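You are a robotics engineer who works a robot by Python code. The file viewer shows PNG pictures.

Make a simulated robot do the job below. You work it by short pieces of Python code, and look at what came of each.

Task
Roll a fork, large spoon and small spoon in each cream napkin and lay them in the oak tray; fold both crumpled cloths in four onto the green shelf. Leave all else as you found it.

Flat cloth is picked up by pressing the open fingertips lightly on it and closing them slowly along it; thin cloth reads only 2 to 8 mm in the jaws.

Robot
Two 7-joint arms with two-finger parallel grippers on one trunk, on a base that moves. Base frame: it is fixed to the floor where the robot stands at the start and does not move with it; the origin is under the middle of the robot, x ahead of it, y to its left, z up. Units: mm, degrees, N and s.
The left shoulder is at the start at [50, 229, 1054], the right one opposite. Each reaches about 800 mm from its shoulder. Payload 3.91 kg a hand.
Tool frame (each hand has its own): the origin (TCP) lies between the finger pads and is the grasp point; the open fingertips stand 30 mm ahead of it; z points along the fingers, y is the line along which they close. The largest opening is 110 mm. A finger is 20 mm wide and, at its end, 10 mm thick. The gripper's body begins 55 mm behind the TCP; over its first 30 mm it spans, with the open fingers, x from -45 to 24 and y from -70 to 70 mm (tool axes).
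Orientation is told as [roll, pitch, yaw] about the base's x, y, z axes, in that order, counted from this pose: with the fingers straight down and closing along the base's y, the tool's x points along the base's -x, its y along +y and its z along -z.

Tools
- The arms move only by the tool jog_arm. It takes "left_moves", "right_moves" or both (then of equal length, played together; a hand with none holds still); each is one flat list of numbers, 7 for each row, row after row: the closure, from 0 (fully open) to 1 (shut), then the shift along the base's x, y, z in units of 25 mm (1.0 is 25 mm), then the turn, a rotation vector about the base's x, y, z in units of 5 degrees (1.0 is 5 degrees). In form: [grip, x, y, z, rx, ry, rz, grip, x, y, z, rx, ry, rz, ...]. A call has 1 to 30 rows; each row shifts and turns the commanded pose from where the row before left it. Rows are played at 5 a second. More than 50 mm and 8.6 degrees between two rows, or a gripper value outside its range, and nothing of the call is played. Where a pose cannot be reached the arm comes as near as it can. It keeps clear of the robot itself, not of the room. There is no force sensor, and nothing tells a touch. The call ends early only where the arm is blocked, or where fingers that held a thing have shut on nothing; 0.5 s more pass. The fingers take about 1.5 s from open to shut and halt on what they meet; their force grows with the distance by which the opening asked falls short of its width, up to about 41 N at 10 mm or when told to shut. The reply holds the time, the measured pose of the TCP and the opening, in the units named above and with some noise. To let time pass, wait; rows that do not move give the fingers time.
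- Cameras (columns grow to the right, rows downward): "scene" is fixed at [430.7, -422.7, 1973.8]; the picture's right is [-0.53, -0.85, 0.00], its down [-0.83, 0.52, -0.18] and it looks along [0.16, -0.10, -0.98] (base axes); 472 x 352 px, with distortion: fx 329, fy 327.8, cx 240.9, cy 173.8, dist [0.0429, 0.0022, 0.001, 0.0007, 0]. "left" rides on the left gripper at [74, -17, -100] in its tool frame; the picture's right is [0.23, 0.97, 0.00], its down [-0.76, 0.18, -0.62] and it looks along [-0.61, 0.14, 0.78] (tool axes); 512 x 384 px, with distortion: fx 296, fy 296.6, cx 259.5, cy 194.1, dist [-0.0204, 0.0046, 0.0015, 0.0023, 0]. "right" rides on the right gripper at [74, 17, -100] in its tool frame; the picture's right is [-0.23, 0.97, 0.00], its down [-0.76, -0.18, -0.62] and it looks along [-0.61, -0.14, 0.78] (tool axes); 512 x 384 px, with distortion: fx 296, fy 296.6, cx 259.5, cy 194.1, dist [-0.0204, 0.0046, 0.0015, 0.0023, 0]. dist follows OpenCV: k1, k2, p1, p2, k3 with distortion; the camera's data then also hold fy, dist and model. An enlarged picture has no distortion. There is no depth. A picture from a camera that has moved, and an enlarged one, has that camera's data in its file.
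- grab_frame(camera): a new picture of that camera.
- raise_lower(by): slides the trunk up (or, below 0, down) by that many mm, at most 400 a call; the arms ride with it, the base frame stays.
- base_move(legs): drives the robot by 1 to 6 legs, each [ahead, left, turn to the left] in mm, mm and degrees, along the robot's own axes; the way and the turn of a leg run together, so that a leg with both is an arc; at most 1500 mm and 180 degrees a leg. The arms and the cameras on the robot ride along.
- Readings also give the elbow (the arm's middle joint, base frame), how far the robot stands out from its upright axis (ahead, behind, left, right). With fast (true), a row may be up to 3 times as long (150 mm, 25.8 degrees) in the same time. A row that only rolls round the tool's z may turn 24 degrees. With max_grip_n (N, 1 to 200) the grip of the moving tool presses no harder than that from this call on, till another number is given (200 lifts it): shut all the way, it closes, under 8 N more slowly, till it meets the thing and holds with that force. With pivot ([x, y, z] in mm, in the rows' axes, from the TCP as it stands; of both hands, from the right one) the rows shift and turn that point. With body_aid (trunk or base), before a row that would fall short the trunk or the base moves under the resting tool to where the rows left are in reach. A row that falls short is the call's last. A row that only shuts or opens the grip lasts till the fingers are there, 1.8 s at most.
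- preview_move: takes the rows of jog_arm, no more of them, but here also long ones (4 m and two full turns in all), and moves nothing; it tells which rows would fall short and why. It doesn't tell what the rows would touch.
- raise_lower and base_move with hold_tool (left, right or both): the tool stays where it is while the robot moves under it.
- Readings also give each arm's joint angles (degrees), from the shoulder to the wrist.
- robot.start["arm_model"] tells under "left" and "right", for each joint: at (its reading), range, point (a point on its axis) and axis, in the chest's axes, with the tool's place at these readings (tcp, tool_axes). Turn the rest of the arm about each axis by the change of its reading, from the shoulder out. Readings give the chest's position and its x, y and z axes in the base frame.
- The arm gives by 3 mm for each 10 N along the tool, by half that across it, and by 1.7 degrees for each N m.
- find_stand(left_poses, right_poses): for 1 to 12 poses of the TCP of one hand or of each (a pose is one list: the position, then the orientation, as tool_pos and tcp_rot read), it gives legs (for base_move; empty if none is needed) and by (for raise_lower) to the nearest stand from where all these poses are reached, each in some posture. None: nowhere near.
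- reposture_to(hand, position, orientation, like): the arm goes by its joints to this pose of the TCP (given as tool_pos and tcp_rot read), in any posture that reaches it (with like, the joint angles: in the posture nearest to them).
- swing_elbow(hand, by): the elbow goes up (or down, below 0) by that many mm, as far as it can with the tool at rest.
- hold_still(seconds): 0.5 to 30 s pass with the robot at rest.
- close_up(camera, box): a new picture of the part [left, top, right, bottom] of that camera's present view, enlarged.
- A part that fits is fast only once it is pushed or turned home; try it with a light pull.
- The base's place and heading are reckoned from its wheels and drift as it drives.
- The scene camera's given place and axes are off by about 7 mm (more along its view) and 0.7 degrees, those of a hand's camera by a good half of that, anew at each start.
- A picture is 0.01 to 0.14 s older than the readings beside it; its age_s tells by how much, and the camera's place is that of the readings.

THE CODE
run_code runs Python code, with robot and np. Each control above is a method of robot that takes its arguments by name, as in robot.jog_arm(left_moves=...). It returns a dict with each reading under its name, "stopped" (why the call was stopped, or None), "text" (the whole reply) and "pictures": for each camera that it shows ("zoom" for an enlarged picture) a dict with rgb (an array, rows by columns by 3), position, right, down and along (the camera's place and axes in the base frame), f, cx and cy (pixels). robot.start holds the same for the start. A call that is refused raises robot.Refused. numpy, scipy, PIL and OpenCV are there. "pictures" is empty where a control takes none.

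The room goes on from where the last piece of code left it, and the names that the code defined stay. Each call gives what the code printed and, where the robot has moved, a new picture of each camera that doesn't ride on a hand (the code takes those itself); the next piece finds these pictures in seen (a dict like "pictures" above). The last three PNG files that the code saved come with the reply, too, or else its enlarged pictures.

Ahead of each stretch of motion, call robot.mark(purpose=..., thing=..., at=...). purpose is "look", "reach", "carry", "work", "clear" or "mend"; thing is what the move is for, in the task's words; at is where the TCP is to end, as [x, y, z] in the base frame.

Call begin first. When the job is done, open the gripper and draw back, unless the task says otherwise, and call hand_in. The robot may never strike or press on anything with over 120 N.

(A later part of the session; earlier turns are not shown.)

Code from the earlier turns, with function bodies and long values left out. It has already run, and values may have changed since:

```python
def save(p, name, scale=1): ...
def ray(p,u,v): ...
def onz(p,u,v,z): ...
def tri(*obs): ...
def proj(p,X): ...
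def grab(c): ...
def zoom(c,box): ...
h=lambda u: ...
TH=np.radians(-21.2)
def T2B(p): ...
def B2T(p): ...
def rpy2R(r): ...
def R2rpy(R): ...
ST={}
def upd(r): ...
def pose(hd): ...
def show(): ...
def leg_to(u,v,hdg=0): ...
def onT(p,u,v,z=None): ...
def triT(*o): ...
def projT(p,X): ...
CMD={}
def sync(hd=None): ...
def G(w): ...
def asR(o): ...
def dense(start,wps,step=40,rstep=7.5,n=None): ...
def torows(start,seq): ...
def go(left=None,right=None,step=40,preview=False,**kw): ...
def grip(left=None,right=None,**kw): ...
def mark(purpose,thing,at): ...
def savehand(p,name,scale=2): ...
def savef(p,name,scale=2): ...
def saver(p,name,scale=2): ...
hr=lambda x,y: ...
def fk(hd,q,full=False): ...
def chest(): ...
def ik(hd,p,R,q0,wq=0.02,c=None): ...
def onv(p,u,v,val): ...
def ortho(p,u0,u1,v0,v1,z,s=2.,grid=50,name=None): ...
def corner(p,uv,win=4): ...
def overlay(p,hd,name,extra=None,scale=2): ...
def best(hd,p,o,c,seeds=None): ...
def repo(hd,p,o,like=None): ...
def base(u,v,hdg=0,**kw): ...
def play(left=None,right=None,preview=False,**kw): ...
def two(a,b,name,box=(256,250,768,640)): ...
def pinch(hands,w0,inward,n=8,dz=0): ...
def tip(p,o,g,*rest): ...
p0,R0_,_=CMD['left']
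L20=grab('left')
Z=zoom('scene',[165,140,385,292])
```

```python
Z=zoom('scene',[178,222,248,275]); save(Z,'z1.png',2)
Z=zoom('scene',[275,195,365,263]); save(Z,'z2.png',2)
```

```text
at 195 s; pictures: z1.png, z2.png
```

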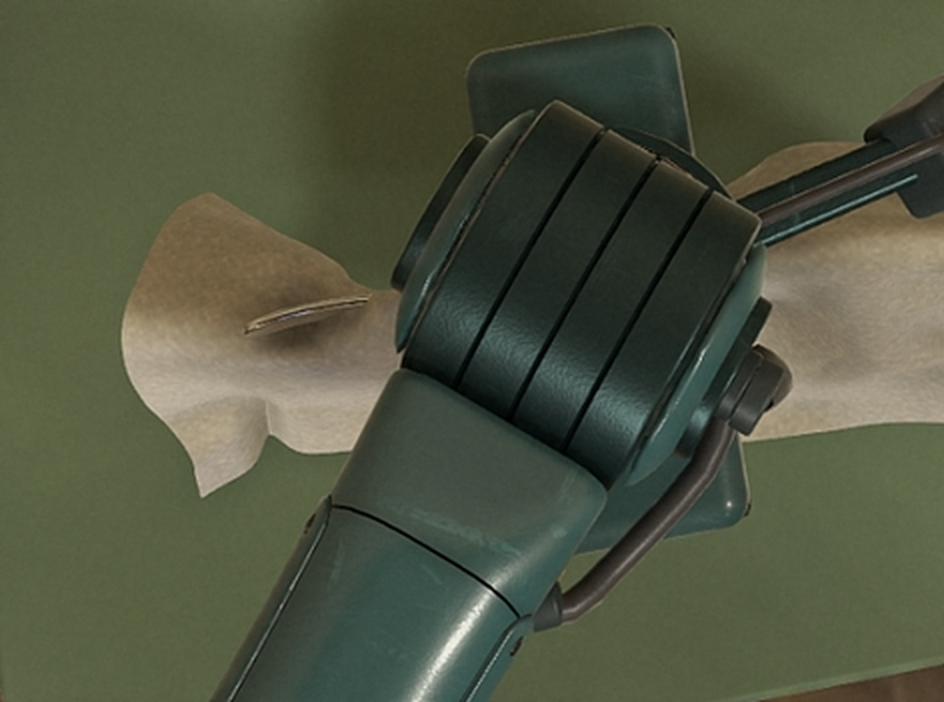

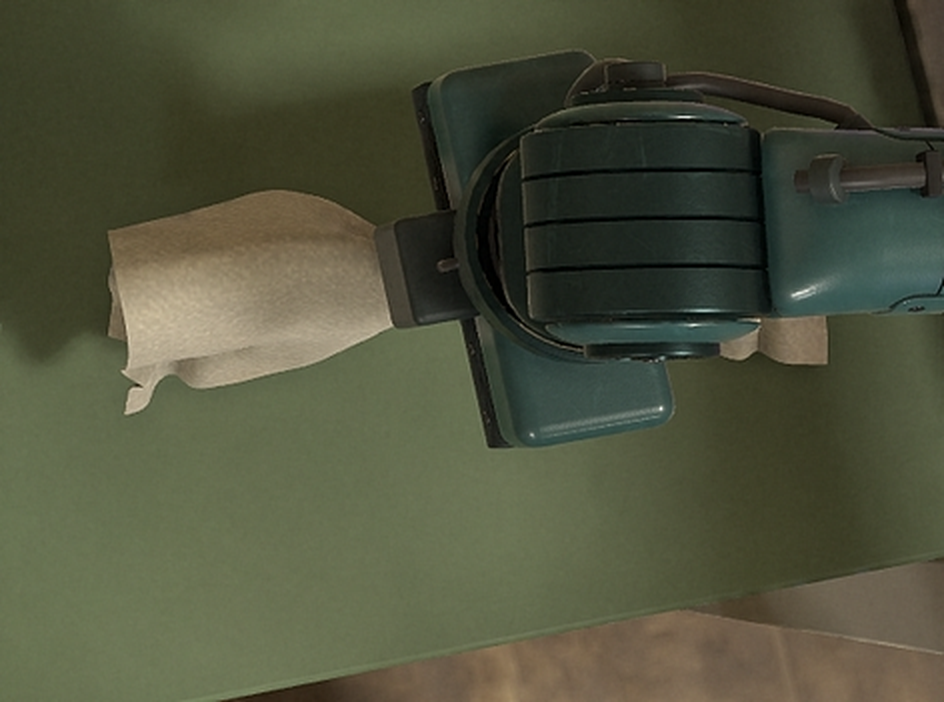

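```python
go(left=[([560,-250,900],[0,0,5],1.,12)],right=[([560,-560,900],[0,0,5],1.,12)])
Z=zoom('scene',[195,170,385,312]); save(Z,'z1.png',2)
R25=grab('right'); L20=grab('left'); two(L20,R25,'two2.png',(100,200,950,768))
```

```text
NOTE ["left joints allow a turn about the tool's z of: [40.0, -300.0]", "right joints allow a turn about the tool's z of: [130.0, -240.0]"]
left at [ 560.4 -249.6  899.2] [-0.1 -0.2  5.2] w 7.6 err [ 0.4  0.4 -0.8] 0.3
right at [ 560.8 -559.3  898.5] [-0.2  0.2  4.8] w 6.3 err [ 0.8  0.7 -1.5] 0.3
at 201 s; pictures: scene, z1.png, two2.png
```

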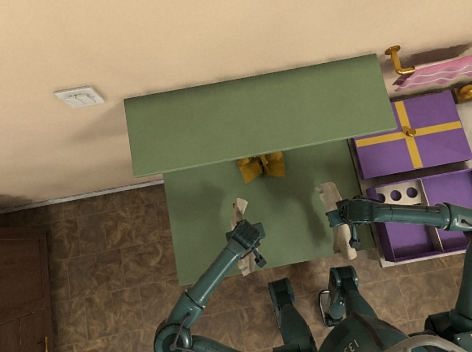

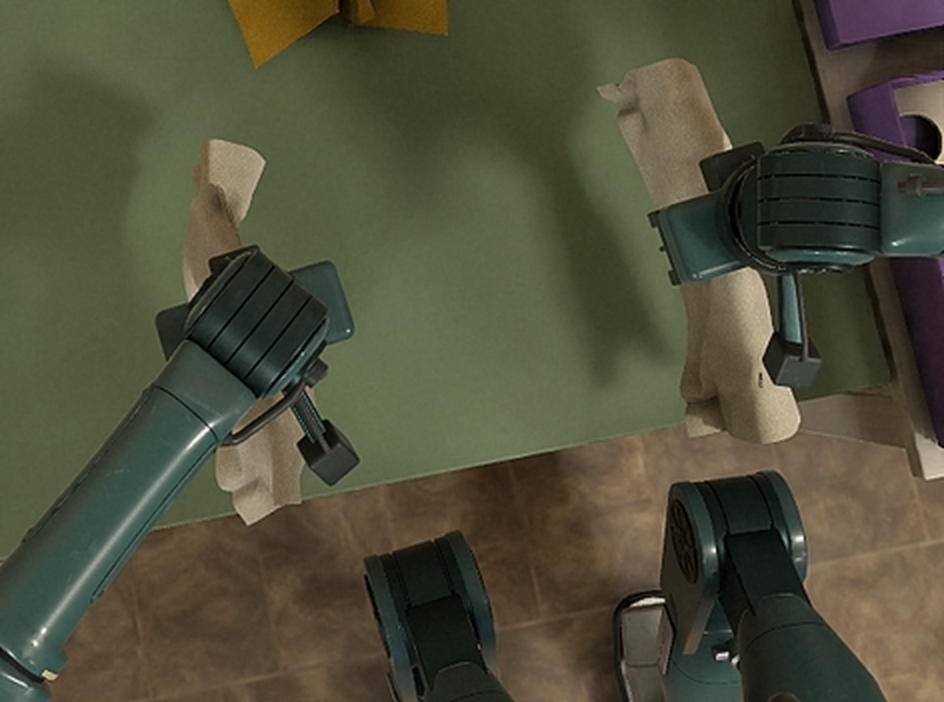

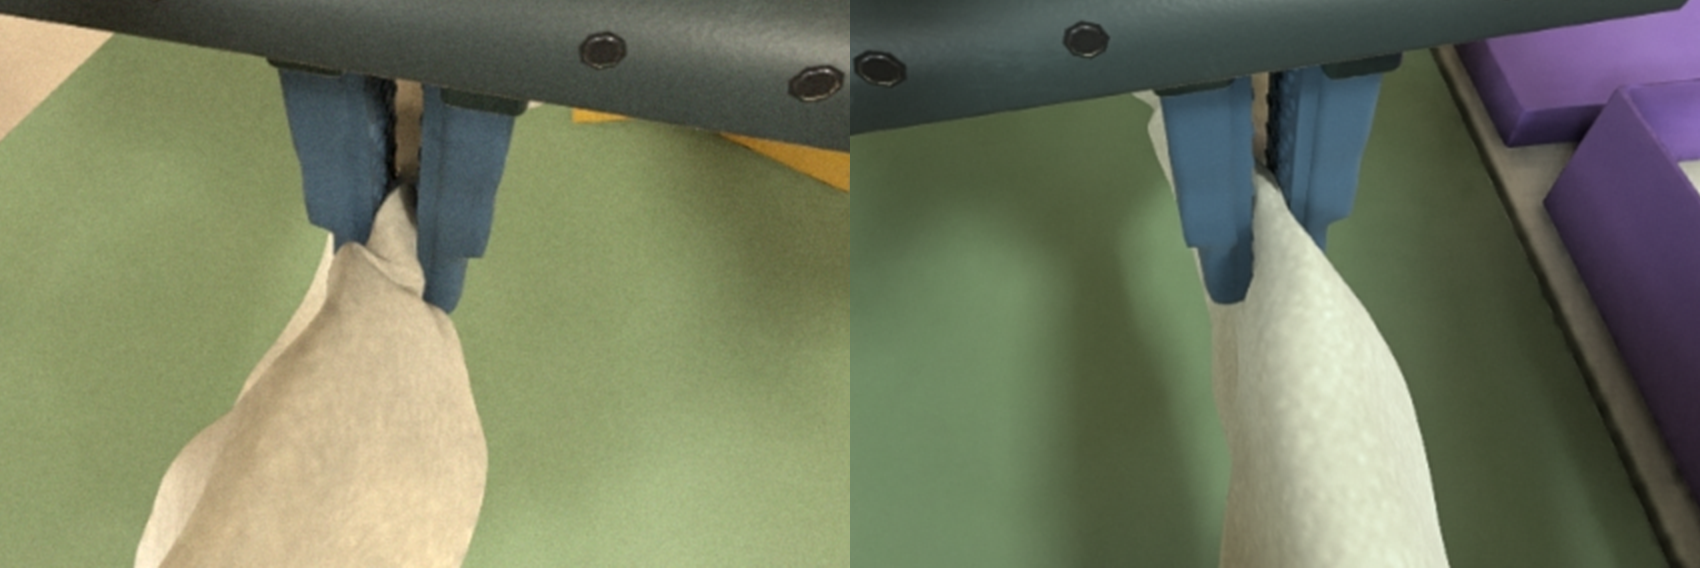

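```python
Z=zoom('scene',[215,190,285,243]); save(Z,'z1.png',2)
Z=zoom('scene',[310,215,380,268]); save(Z,'z2.png',2)
Z=zoom('scene',[215,235,285,288]); save(Z,'z3.png',2)
```

```text
at 204 s; pictures: z1.png, z2.png, z3.png
```

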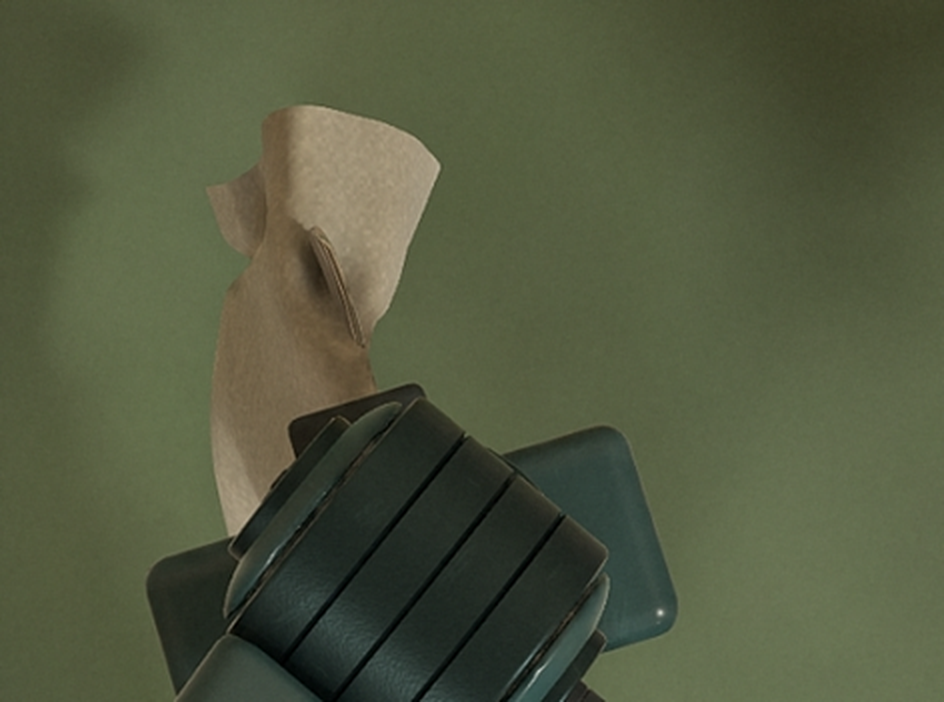

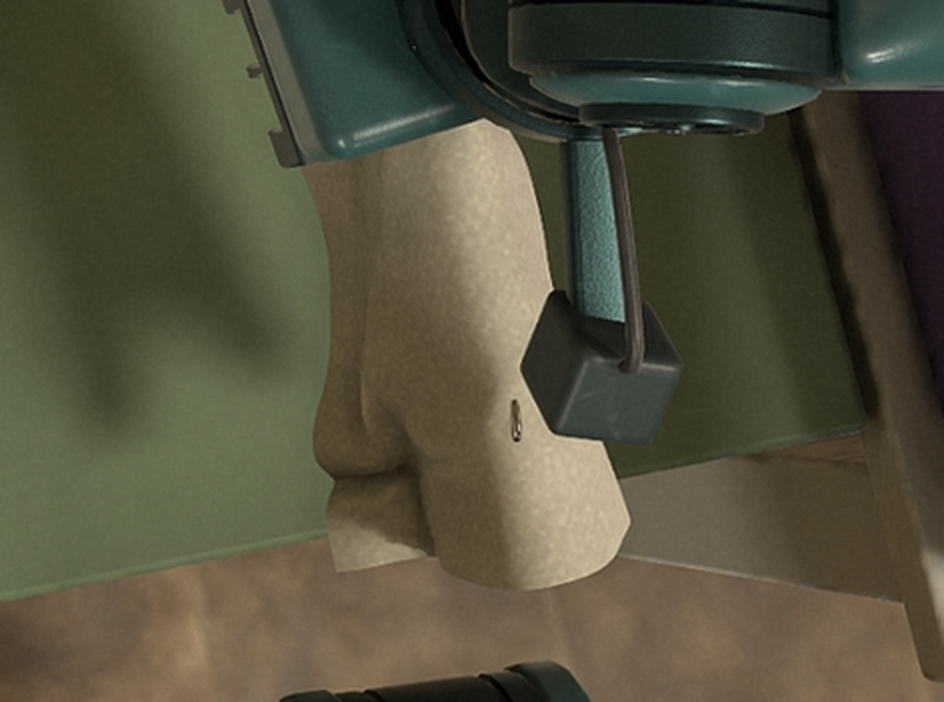

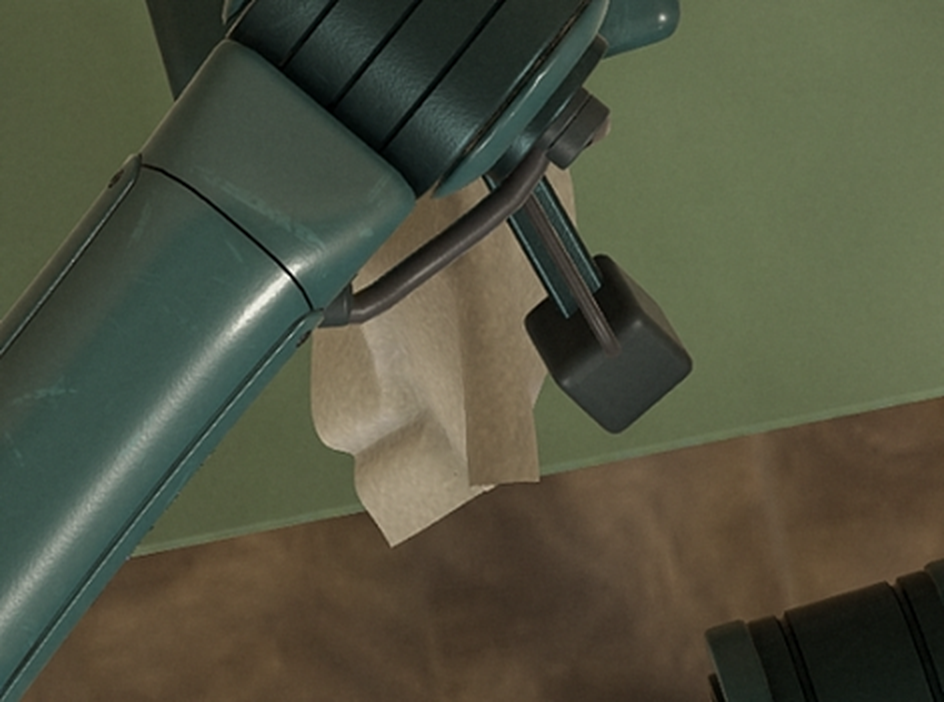

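```python
mark('mend','napkin rolls',[572,-185,792])
def lay(v,zt):
    return [([630,v,885],[0,0,60],1.,25),([655,v,858],[8,0,88],1.,22),tip([610,v,zt+35],[16,0,88],1.,14),tip([575,v,zt+12],[22,0,88],1.,10),tip([560,v,zt+5],[24,0,88],1.,7)]
go(left=lay(-185,762),right=lay(-505,764))
Z=zoom('scene',[165,140,385,292]); ortho(Z,400,850,-710,20,756,1.5,name='o1.png')
R25=grab('right'); L20=grab('left'); two(L20,R25,'two2.png',(100,200,950,768))
```

```text
NOTE ["left joints allow a turn about the tool's z of: [110.0, -240.0]", "right joints allow a turn about the tool's z of: [210.0, -140.0]"]
left at [ 572.8 -184.5  793.8] [24.  -0.1 87.9] w 7.3 err [ 0.6  1.  -0.6] 0.1
right at [ 572.7 -504.9  796.4] [23.9  0.2 88.1] w 6.9 err [ 0.5  0.6 -0. ] 0.2
at 210 s; pictures: scene, o1.png, two2.png
```

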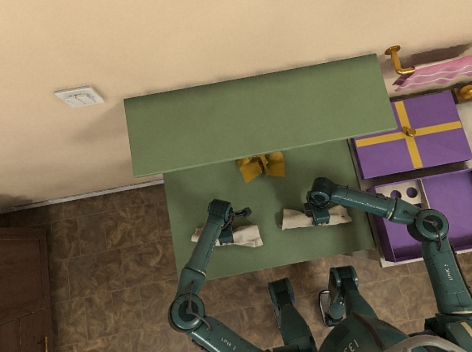

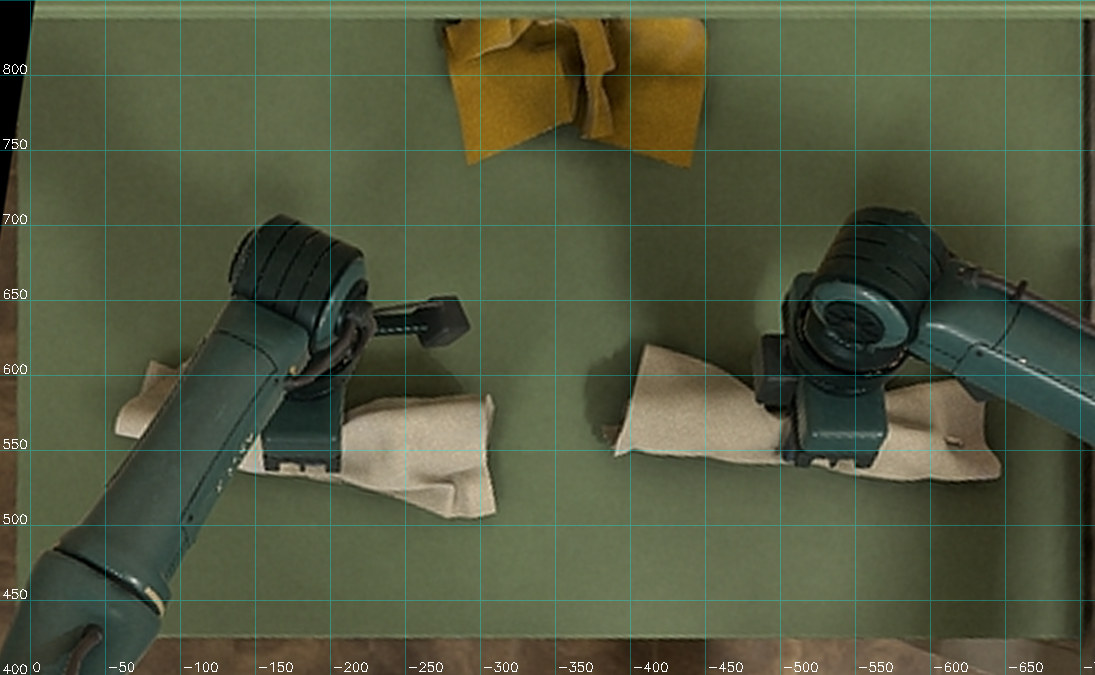

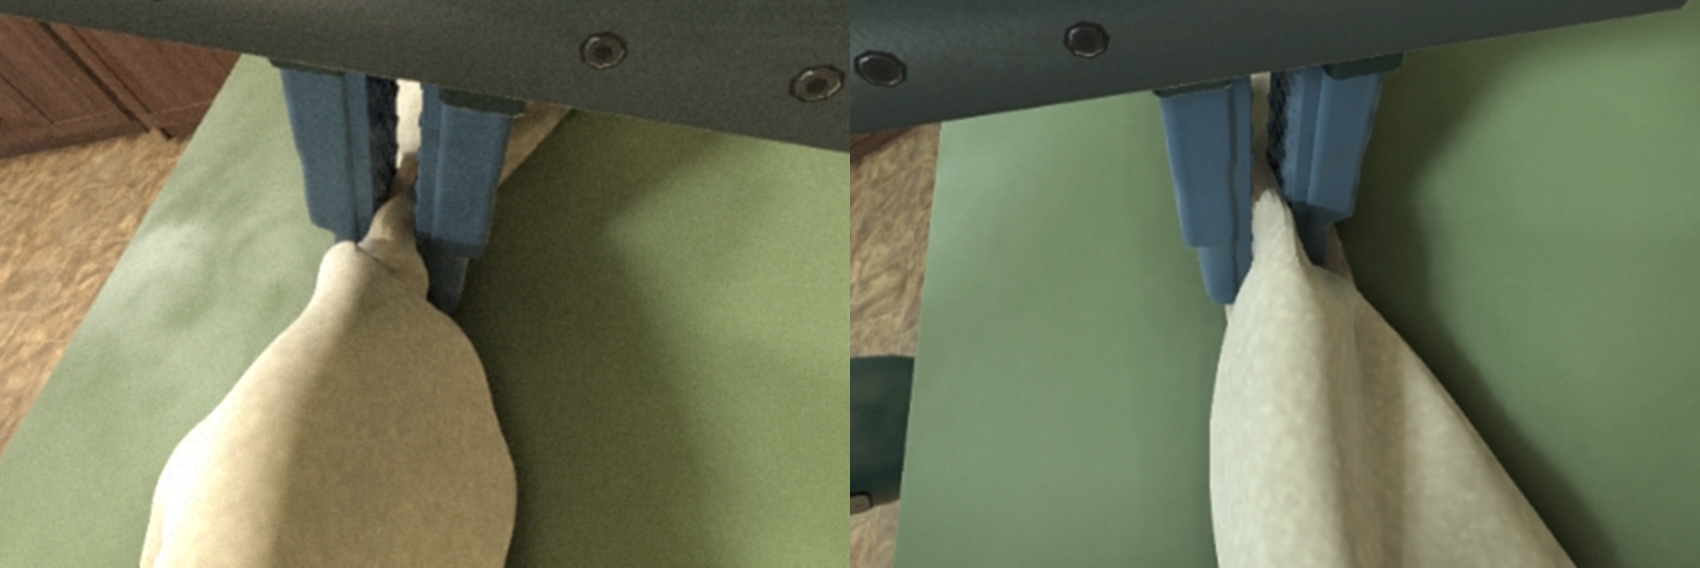

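```python
seq={}
for k in('left','right'):
    p0,R0_,_=CMD[k]
    seq[k]=[(p0+[0,0,(w-7)/2*0.41+0.5],R0_,G(w)) for w in (14,20,27,34,42,42)]
play(**seq)
go(left=[([590,-185,850],[20,0,88],G(44),14),([520,20,860],[0,-10,0],G(50),35)],right=[([590,-505,852],[20,0,88],G(44),14),([650,-600,900],[0,0,88],G(50),35)])
Z=zoom('scene',[165,140,385,292]); ortho(Z,400,850,-710,20,756,1.5,name='o1.png')
Z=zoom('scene',[180,205,270,273]); save(Z,'z1.png',2)
Z=zoom('scene',[272,183,362,251]); save(Z,'z2.png',2)
```

```text
NOTE ["left joints allow a turn about the tool's z of: [110.0, -240.0]", "right joints allow a turn about the tool's z of: [220.0, -140.0]"]
left at [ 572.4 -185.7  801.4] [23.8 -0.1 88. ] w 42.2 err [ 0.2 -0.3 -0.7] 0.2
right at [ 573.2 -505.   802.3] [24.1  0.1 88.2] w 41.6 err [ 1.   0.4 -1.8] 0.2
NOTE ["left joints allow a turn about the tool's z of: [0.0, -340.0]", "right joints allow a turn about the tool's z of: [220.0, -140.0]"]
left at [520.3  18.4 858.7] [ -0.  -10.2   0.2] w 48.2 err [ 0.3 -1.6 -1.3] 0.3
right at [ 650.9 -599.5  898.3] [ 0.   0.2 88.1] w 50.8 err [ 0.9  0.5 -1.7] 0.2
at 218 s; pictures: scene, o1.png, z1.png, z2.png
```

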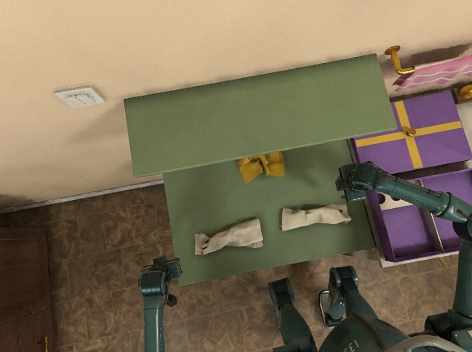

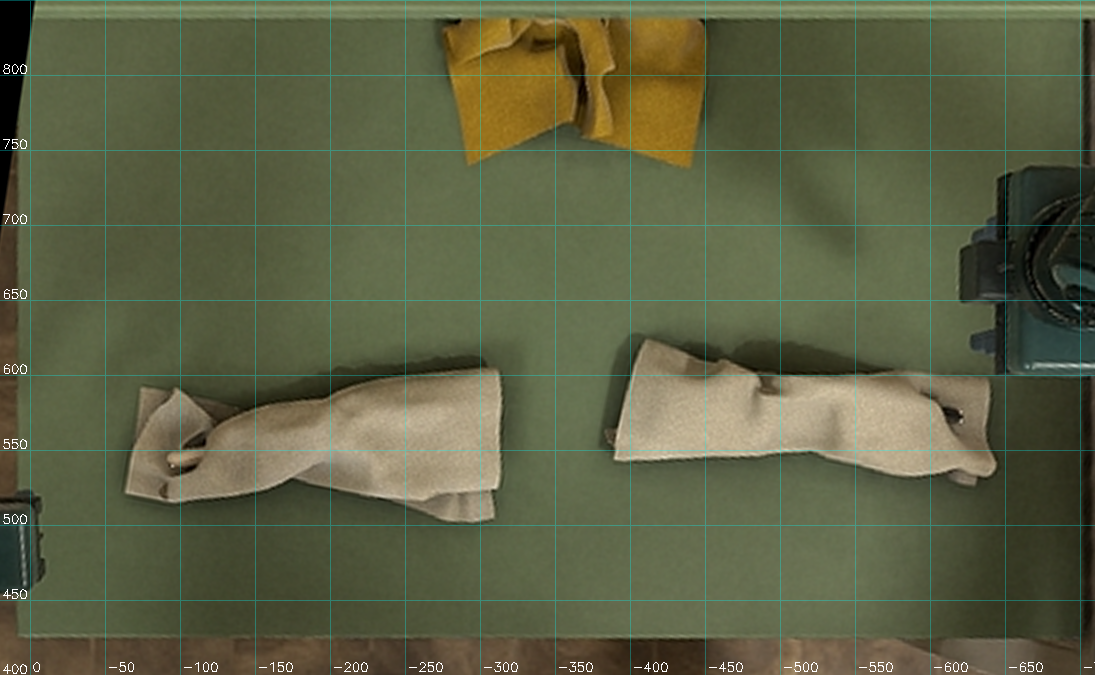

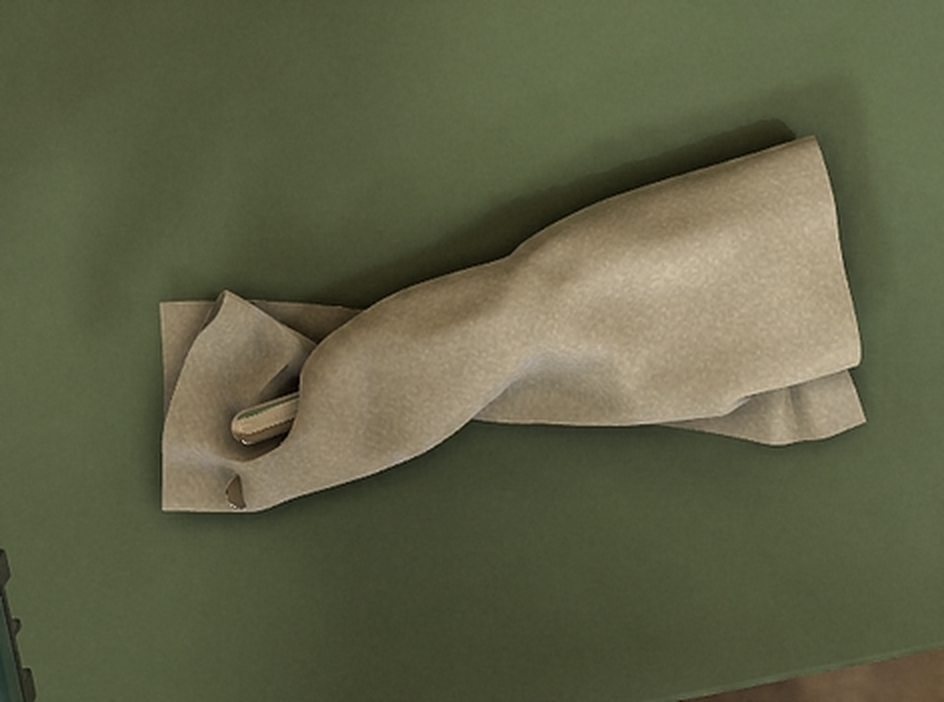

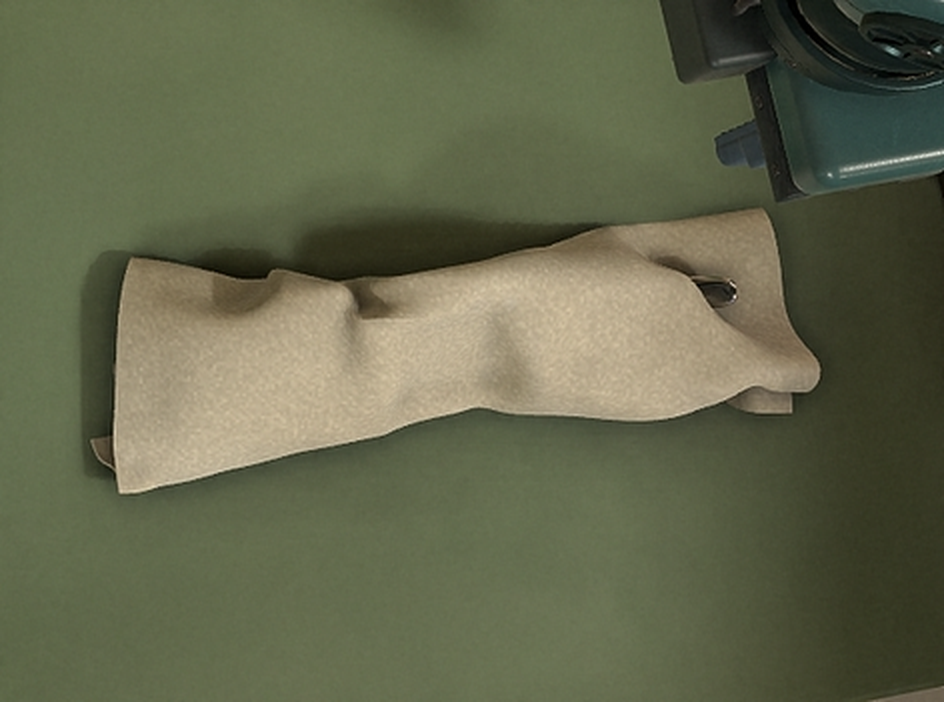

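```python
L21=grab('left'); saver(L21,'left.png')
R26=grab('right'); saver(R26,'right.png')
```

```text
at 218 s; pictures: left.png, right.png
```

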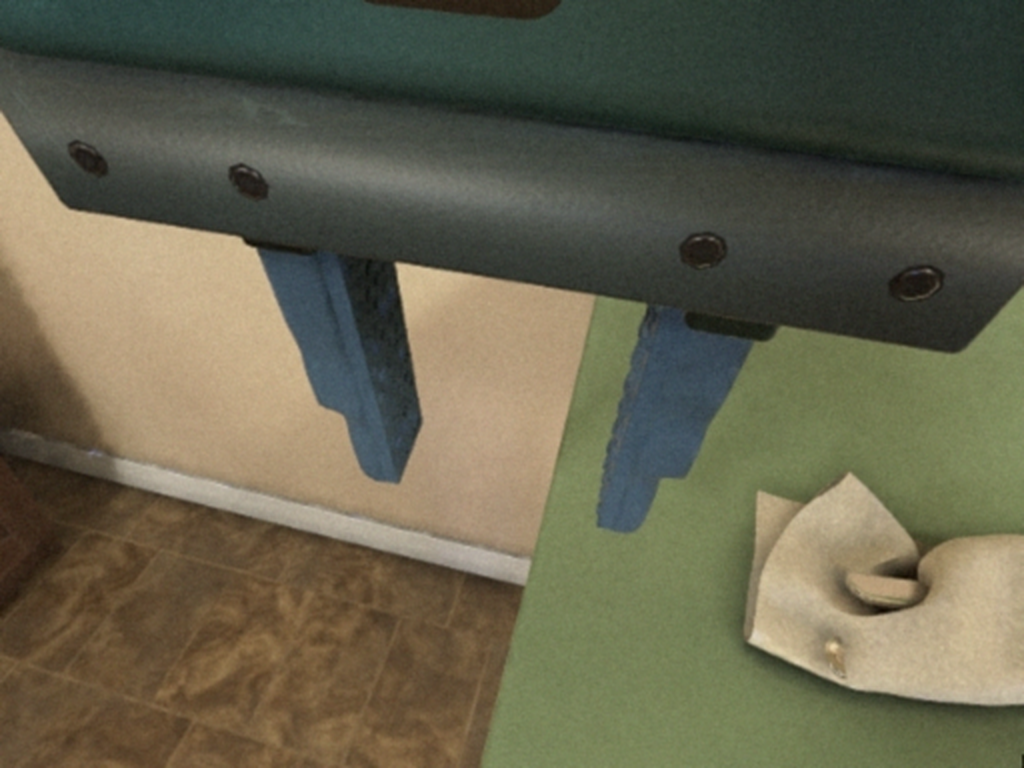

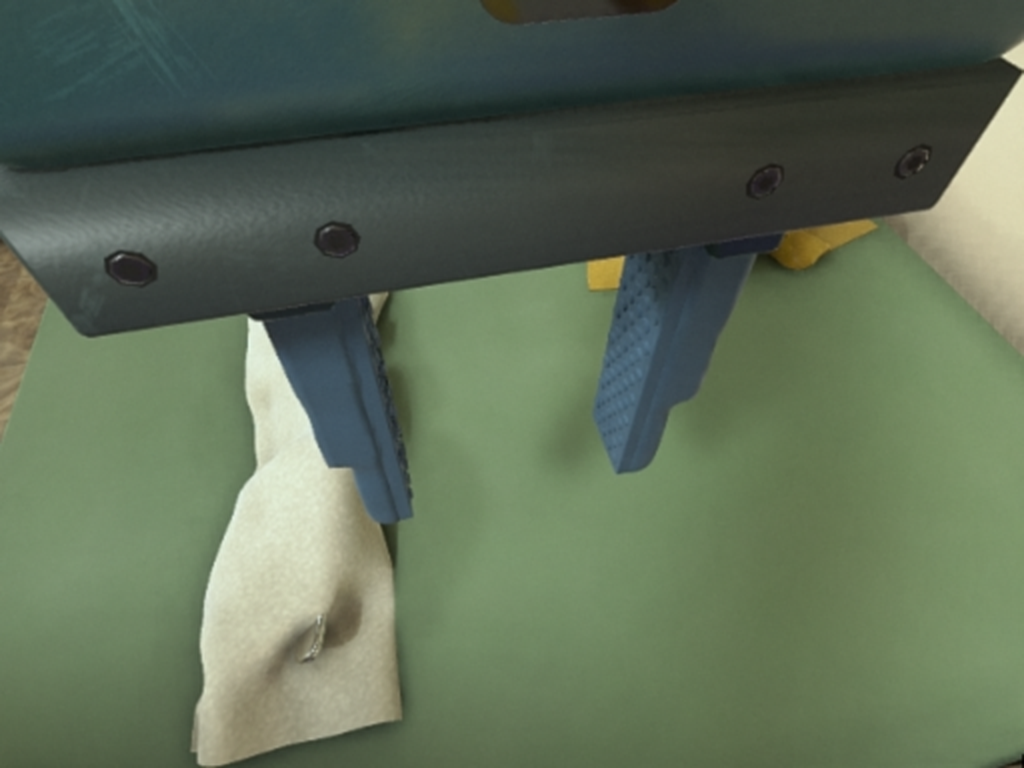

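```python
ZL=zoom('left',[0,20,160,150]); saver(ZL,'z1.png')
ZR=zoom('right',[280,0,440,130]); saver(ZR,'z2.png')
ZS1=zoom('scene',[180,205,270,273]); ZS2=zoom('scene',[272,183,362,251])
off=np.array([9,4,0.])
def triS(ps,us,vs,ph,uh,vh):
    o1,d1=ray(ps,us,vs); o1=B2T(o1)+off; d1=B2T(d1); o2,d2=ray(ph,uh,vh); o2=B2T(o2); d2=B2T(d2)
    t=np.linalg.lstsq(np.stack([d1,-d2],1),o2-o1,rcond=None)[0]; return o2+t[1]*d2, np.round(o1+t[0]*d1-(o2+t[1]*d2),1)
print('L tip',triS(ZS1,h(232),h(428),L21,*hr(848,580)))
print('L hole',triS(ZS1,h(298),h(408),L21,*hr(922,590)))
print('L corner',triS(ZS1,h(162),h(303),L21,*hr(758,491)))
print('L corner2',triS(ZS1,h(226),h(291),L21,*hr(849,473)))
print('R tip',triS(ZS2,h(737),h(292),R26,*hr(308,660)))
print('R corner',triS(ZS2,h(766),h(209),R26,*hr(401,717)))
```

```text
L tip (array([553.1, -90.7, 775.9]), array([0., 0., 0.]))
L hole (array([ 555.4, -114.1,  775.5]), array([0., 0., 0.]))
L corner (array([599.6, -72.1, 757.7]), array([0.4, 0.6, 0.1]))
L corner2 (array([598. , -98.4, 778.9]), array([1.2, 1.6, 0.2]))
R tip (array([ 580.9, -608.7,  783.7]), array([-1.4, -0.6,  0.2]))
R corner (array([ 606.9, -631.1,  769.1]), array([-0.7, -0.2,  0. ]))
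at 218 s; pictures: z1.png, z2.png
```

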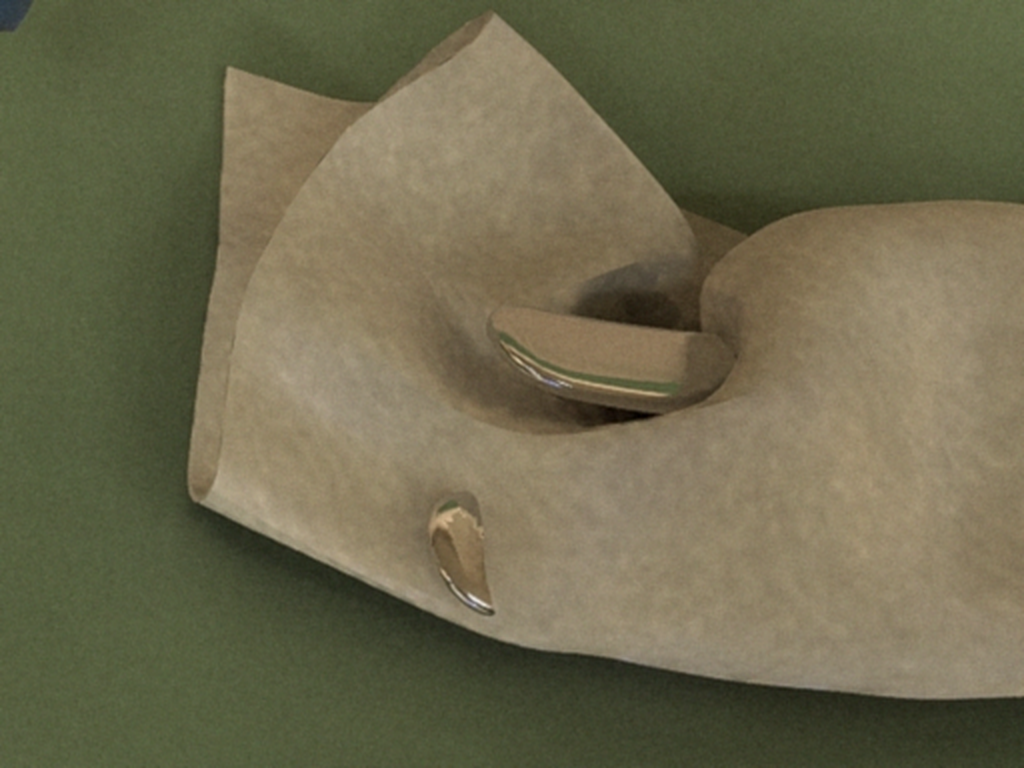

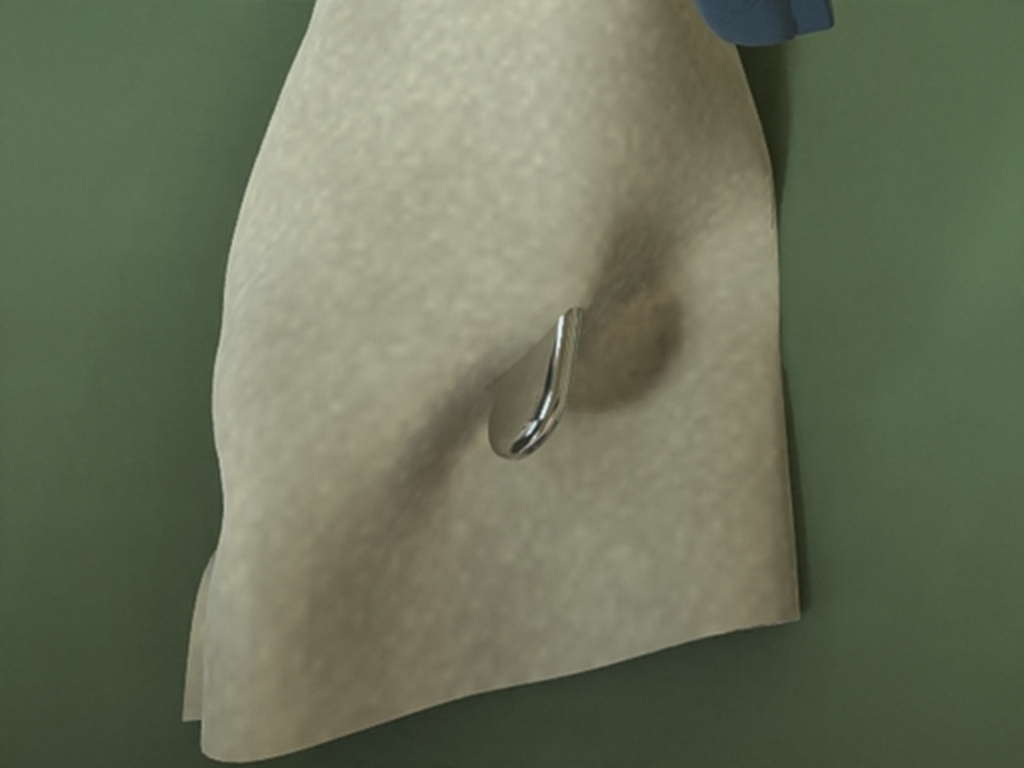

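```python
mark('reach','napkin rolls',[566,-203,791])
go(left=[([545,-110,860],[0,0,55],G(70)),([566,-203,830],[0,0,97],G(82),25),([566,-203,791],[0,0,97],G(82),12)],
   right=[([610,-540,870],[0,0,90],G(70),20),([583,-506,830],[0,0,90],G(74),14),([583,-506,793],[0,0,90],G(74),10)])
R25=grab('right'); L20=grab('left'); two(L20,R25,'two2.png',(100,200,950,768))
```

```text
NOTE ["left joints allow a turn about the tool's z of: [130.0, -210.0]", "right joints allow a turn about the tool's z of: [190.0, -150.0]"]
left at [ 566.6 -203.5  789.1] [-0.3 -0.1 96.8] w 80.2 err [ 0.6 -0.5 -1.9] 0.4
right at [ 584.2 -505.1  791. ] [-0.2  0.4 90. ] w 73.9 err [ 1.2  0.9 -2. ] 0.4
at 221 s; pictures: scene, two2.png
```

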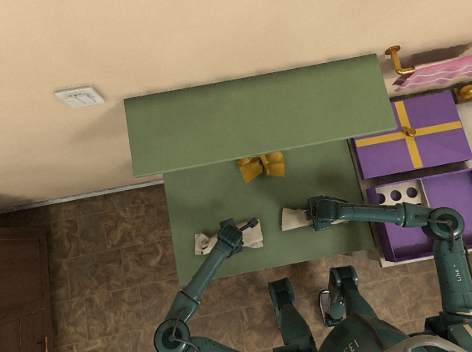

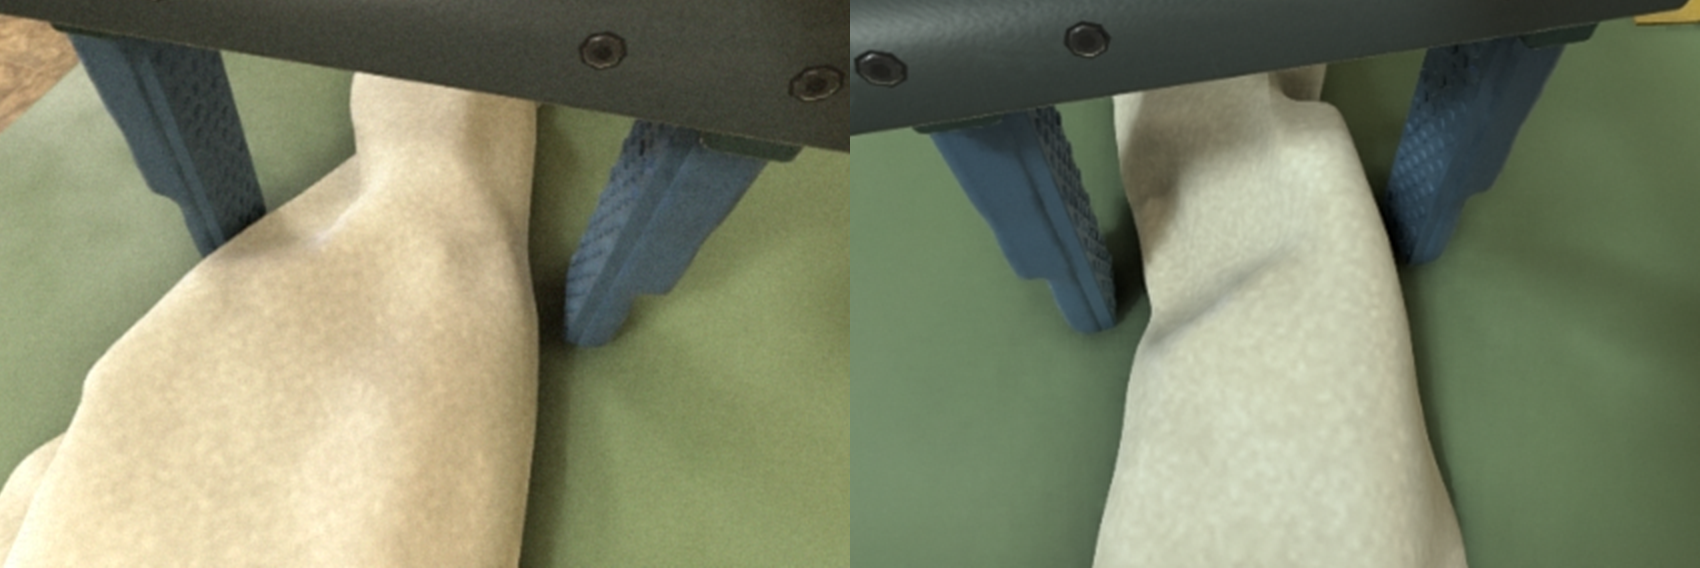

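```python
seq={k:[(CMD[k][0]+[0,0,0.8],CMD[k][1],G(w)) for w in (66,58,50,42,34,26,18,9,0,0,0)] for k in('left','right')}
play(**seq,max_grip_n=25)
mark('carry','napkin rolls',[566,-203,890])
go(left=[([566,-203,885],[0,0,96],1.,12)],right=[([583,-506,885],[0,0,90],1.,12)])
R25=grab('right'); L20=grab('left'); two(L20,R25,'two2.png',(100,200,950,768))
Z=zoom('scene',[175,160,385,300]); save(Z,'z1.png',2)
```

```text
NOTE ["left joints allow a turn about the tool's z of: [130.0, -210.0]", "right joints allow a turn about the tool's z of: [180.0, -150.0]"]
left at [ 566.7 -203.6  791.1] [-0.1 -0.2 96.7] w 9.2 err [ 0.7 -0.6 -0.7] 0.4
right at [ 584.4 -505.1  792.3] [-0.1  0.3 89.9] w 7.3 err [ 1.4  0.9 -1.5] 0.3
NOTE ["left joints allow a turn about the tool's z of: [130.0, -210.0]", "right joints allow a turn about the tool's z of: [190.0, -150.0]"]
left at [ 566.9 -203.   883.8] [-0.1 -0.2 96.2] w 8.2 err [ 0.9 -0.  -1.2] 0.3
right at [ 583.8 -505.3  883.5] [-0.   0.3 89.9] w 7.3 err [ 0.8  0.7 -1.5] 0.3
at 239 s; pictures: scene, two2.png, z1.png
```

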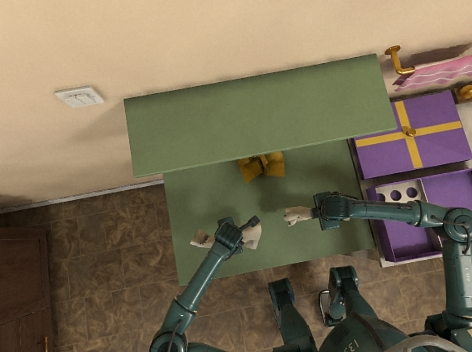

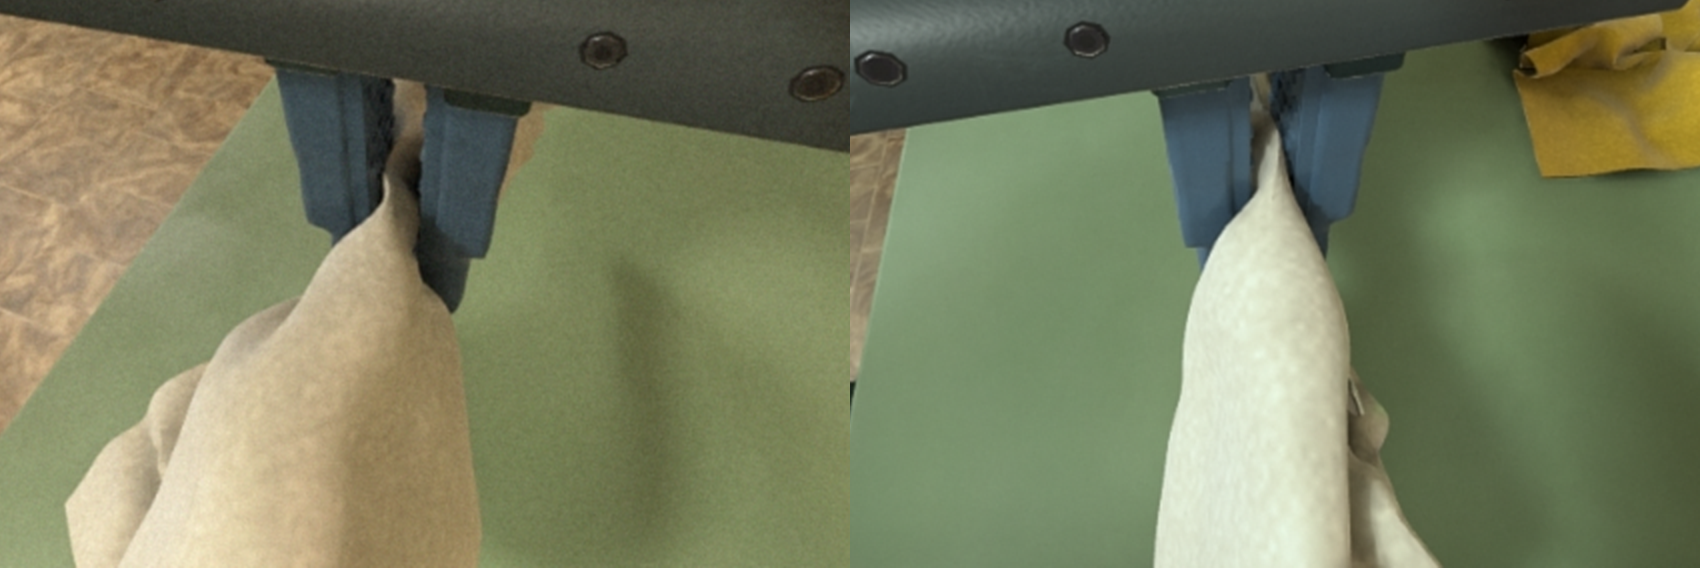

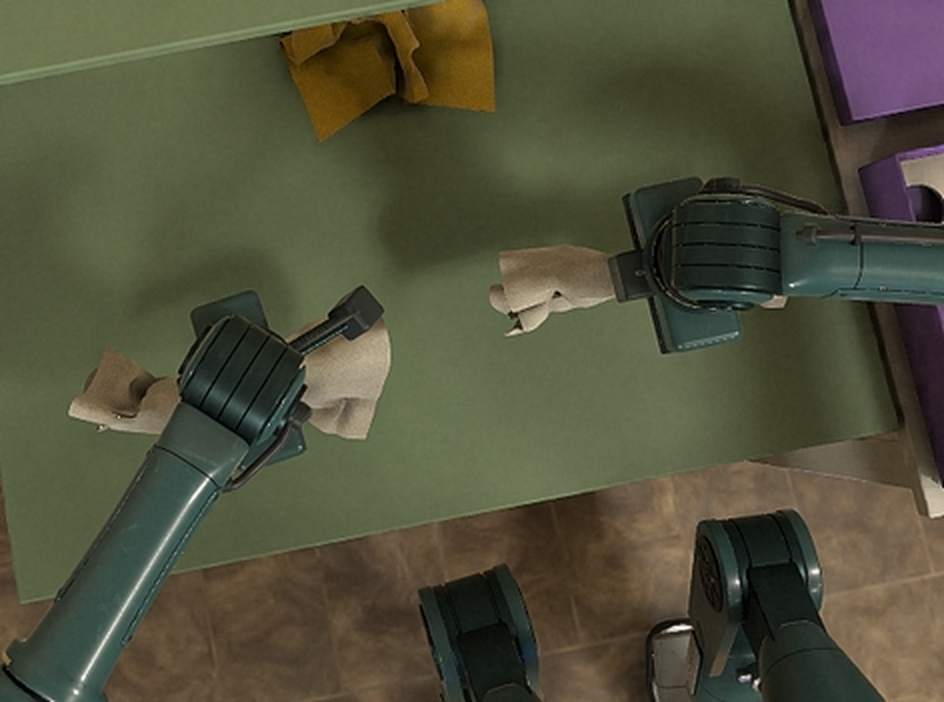

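```python
sync()
go(left=[([570,-290,940],[0,0,50],1.,20),([575,-385,1000],[0,0,0],1.,20)],right=[([580,-570,940],[0,0,45],1.,20),([575,-640,1000],[0,0,0],1.,20)])
R25=grab('right'); L20=grab('left'); two(L20,R25,'two2.png',(100,200,950,768))
Z=zoom('scene',[225,150,415,292]); save(Z,'z1.png',2)
```

```text
NOTE ["left joints allow a turn about the tool's z of: [60.0, -310.0]", "right joints allow a turn about the tool's z of: [110.0, -240.0]"]
left at [ 574.5 -385.6  999.6] [ 0.1  0.3 -0.3] w 7.3 err [-0.5 -0.6 -0.4] 0.4
right at [ 575.8 -640.1  999.4] [-0.1 -0.1 -0.2] w 6.6 err [ 0.8 -0.1 -0.6] 0.2
at 246 s; pictures: scene, two2.png, z1.png
```

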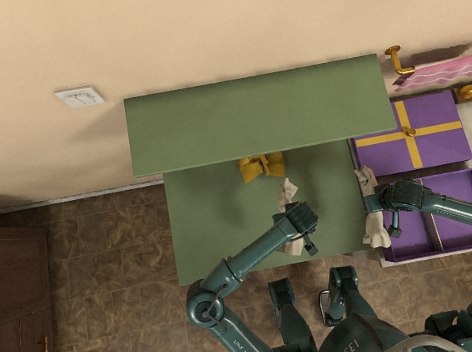

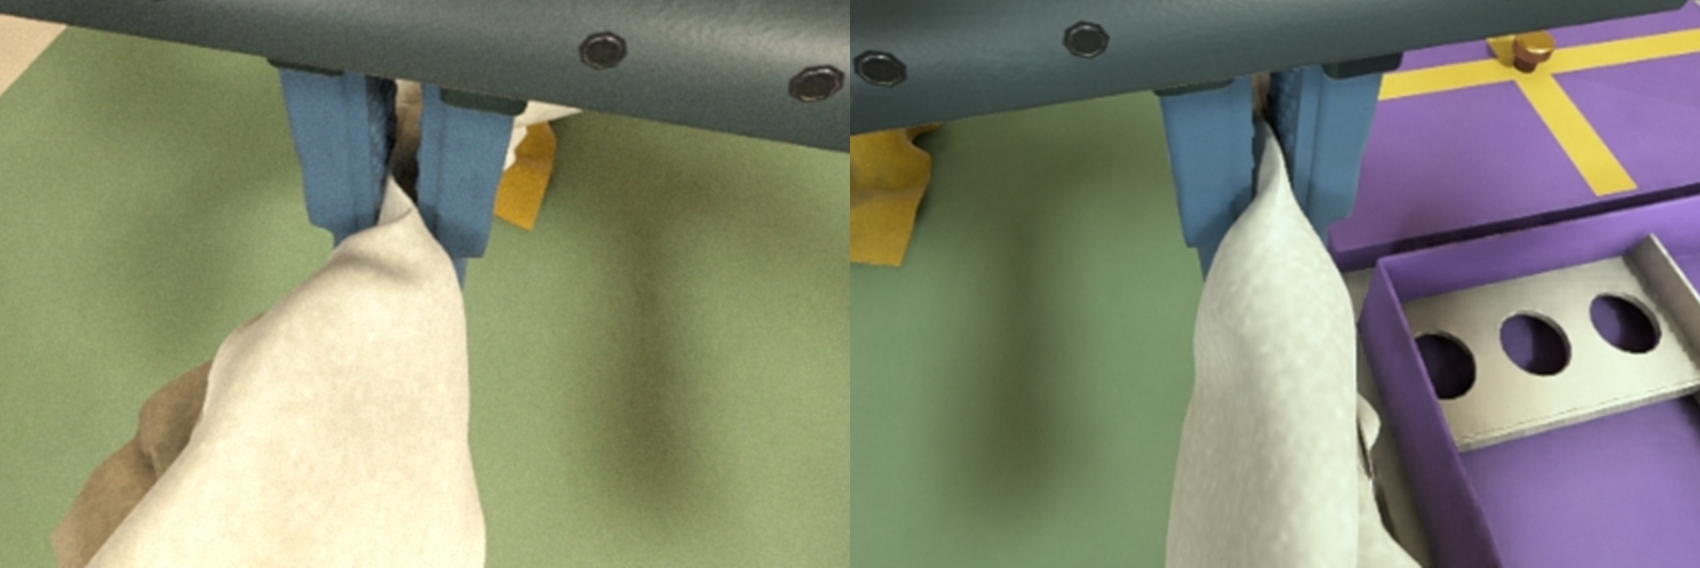

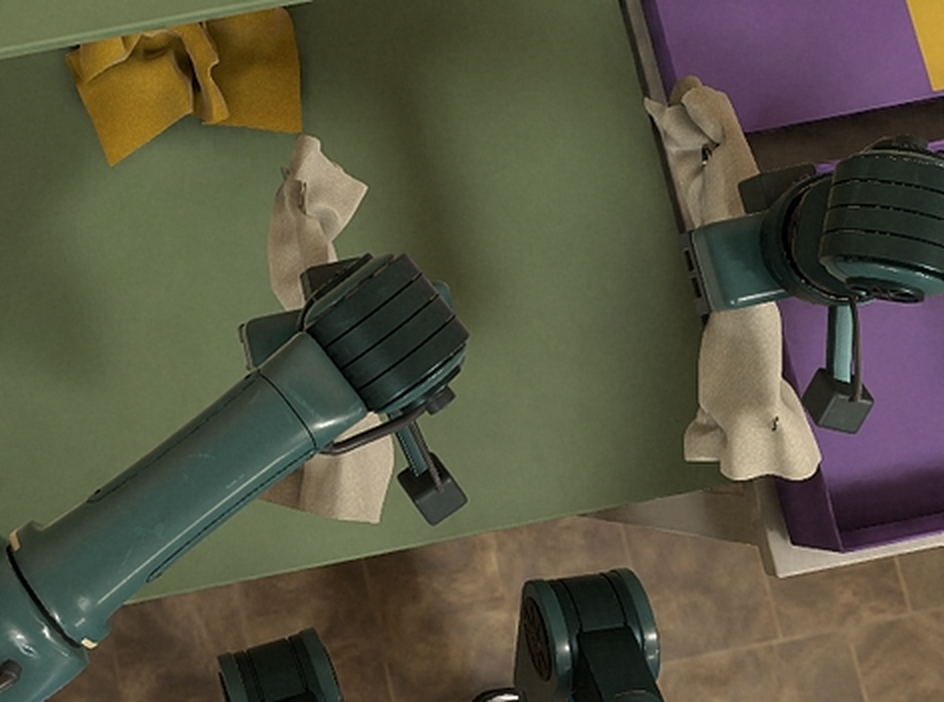

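```python
def legs_to(pts):
    b=list(ST['robot x, y, heading']); keep=ST['robot x, y, heading']; out=[]
    for u,v,hd in pts:
        out.append(leg_to(u,v,hd)); t=T2B([u,v,0]); ST['robot x, y, heading']=[t[0],t[1],hd+np.degrees(TH)]
    ST['robot x, y, heading']=keep; return out
def drive(pts):
    r=upd(robot.base_move(legs=legs_to(pts))); sync()
    if r['stopped']: print(r['text'])
    show(); return r
mark('carry','napkin rolls',[175,1010,1000])
drive([(20,-150,22),(50,230,62),(185,565,90)])
R27=grab('right'); L22=grab('left'); saver(L22,'left.png'); saver(R27,'right.png')
```

```text
Traceback (most recent call last):
  File "code89", line 12, in <module>
    drive([(20,-150,22),(50,230,62),(185,565,90)])
    ~~~~~^^^^^^^^^^^^^^^^^^^^^^^^^^^^^^^^^^^^^^^^^
  File "code89", line 8, in drive
    r=upd(robot.base_move(legs=legs_to(pts))); sync()
          ~~~~~~~~~~~~~~~^^^^^^^^^^^^^^^^^^^
Refused: the controller broke the call off; the robot may have moved
at 267 s; pictures: scene
```

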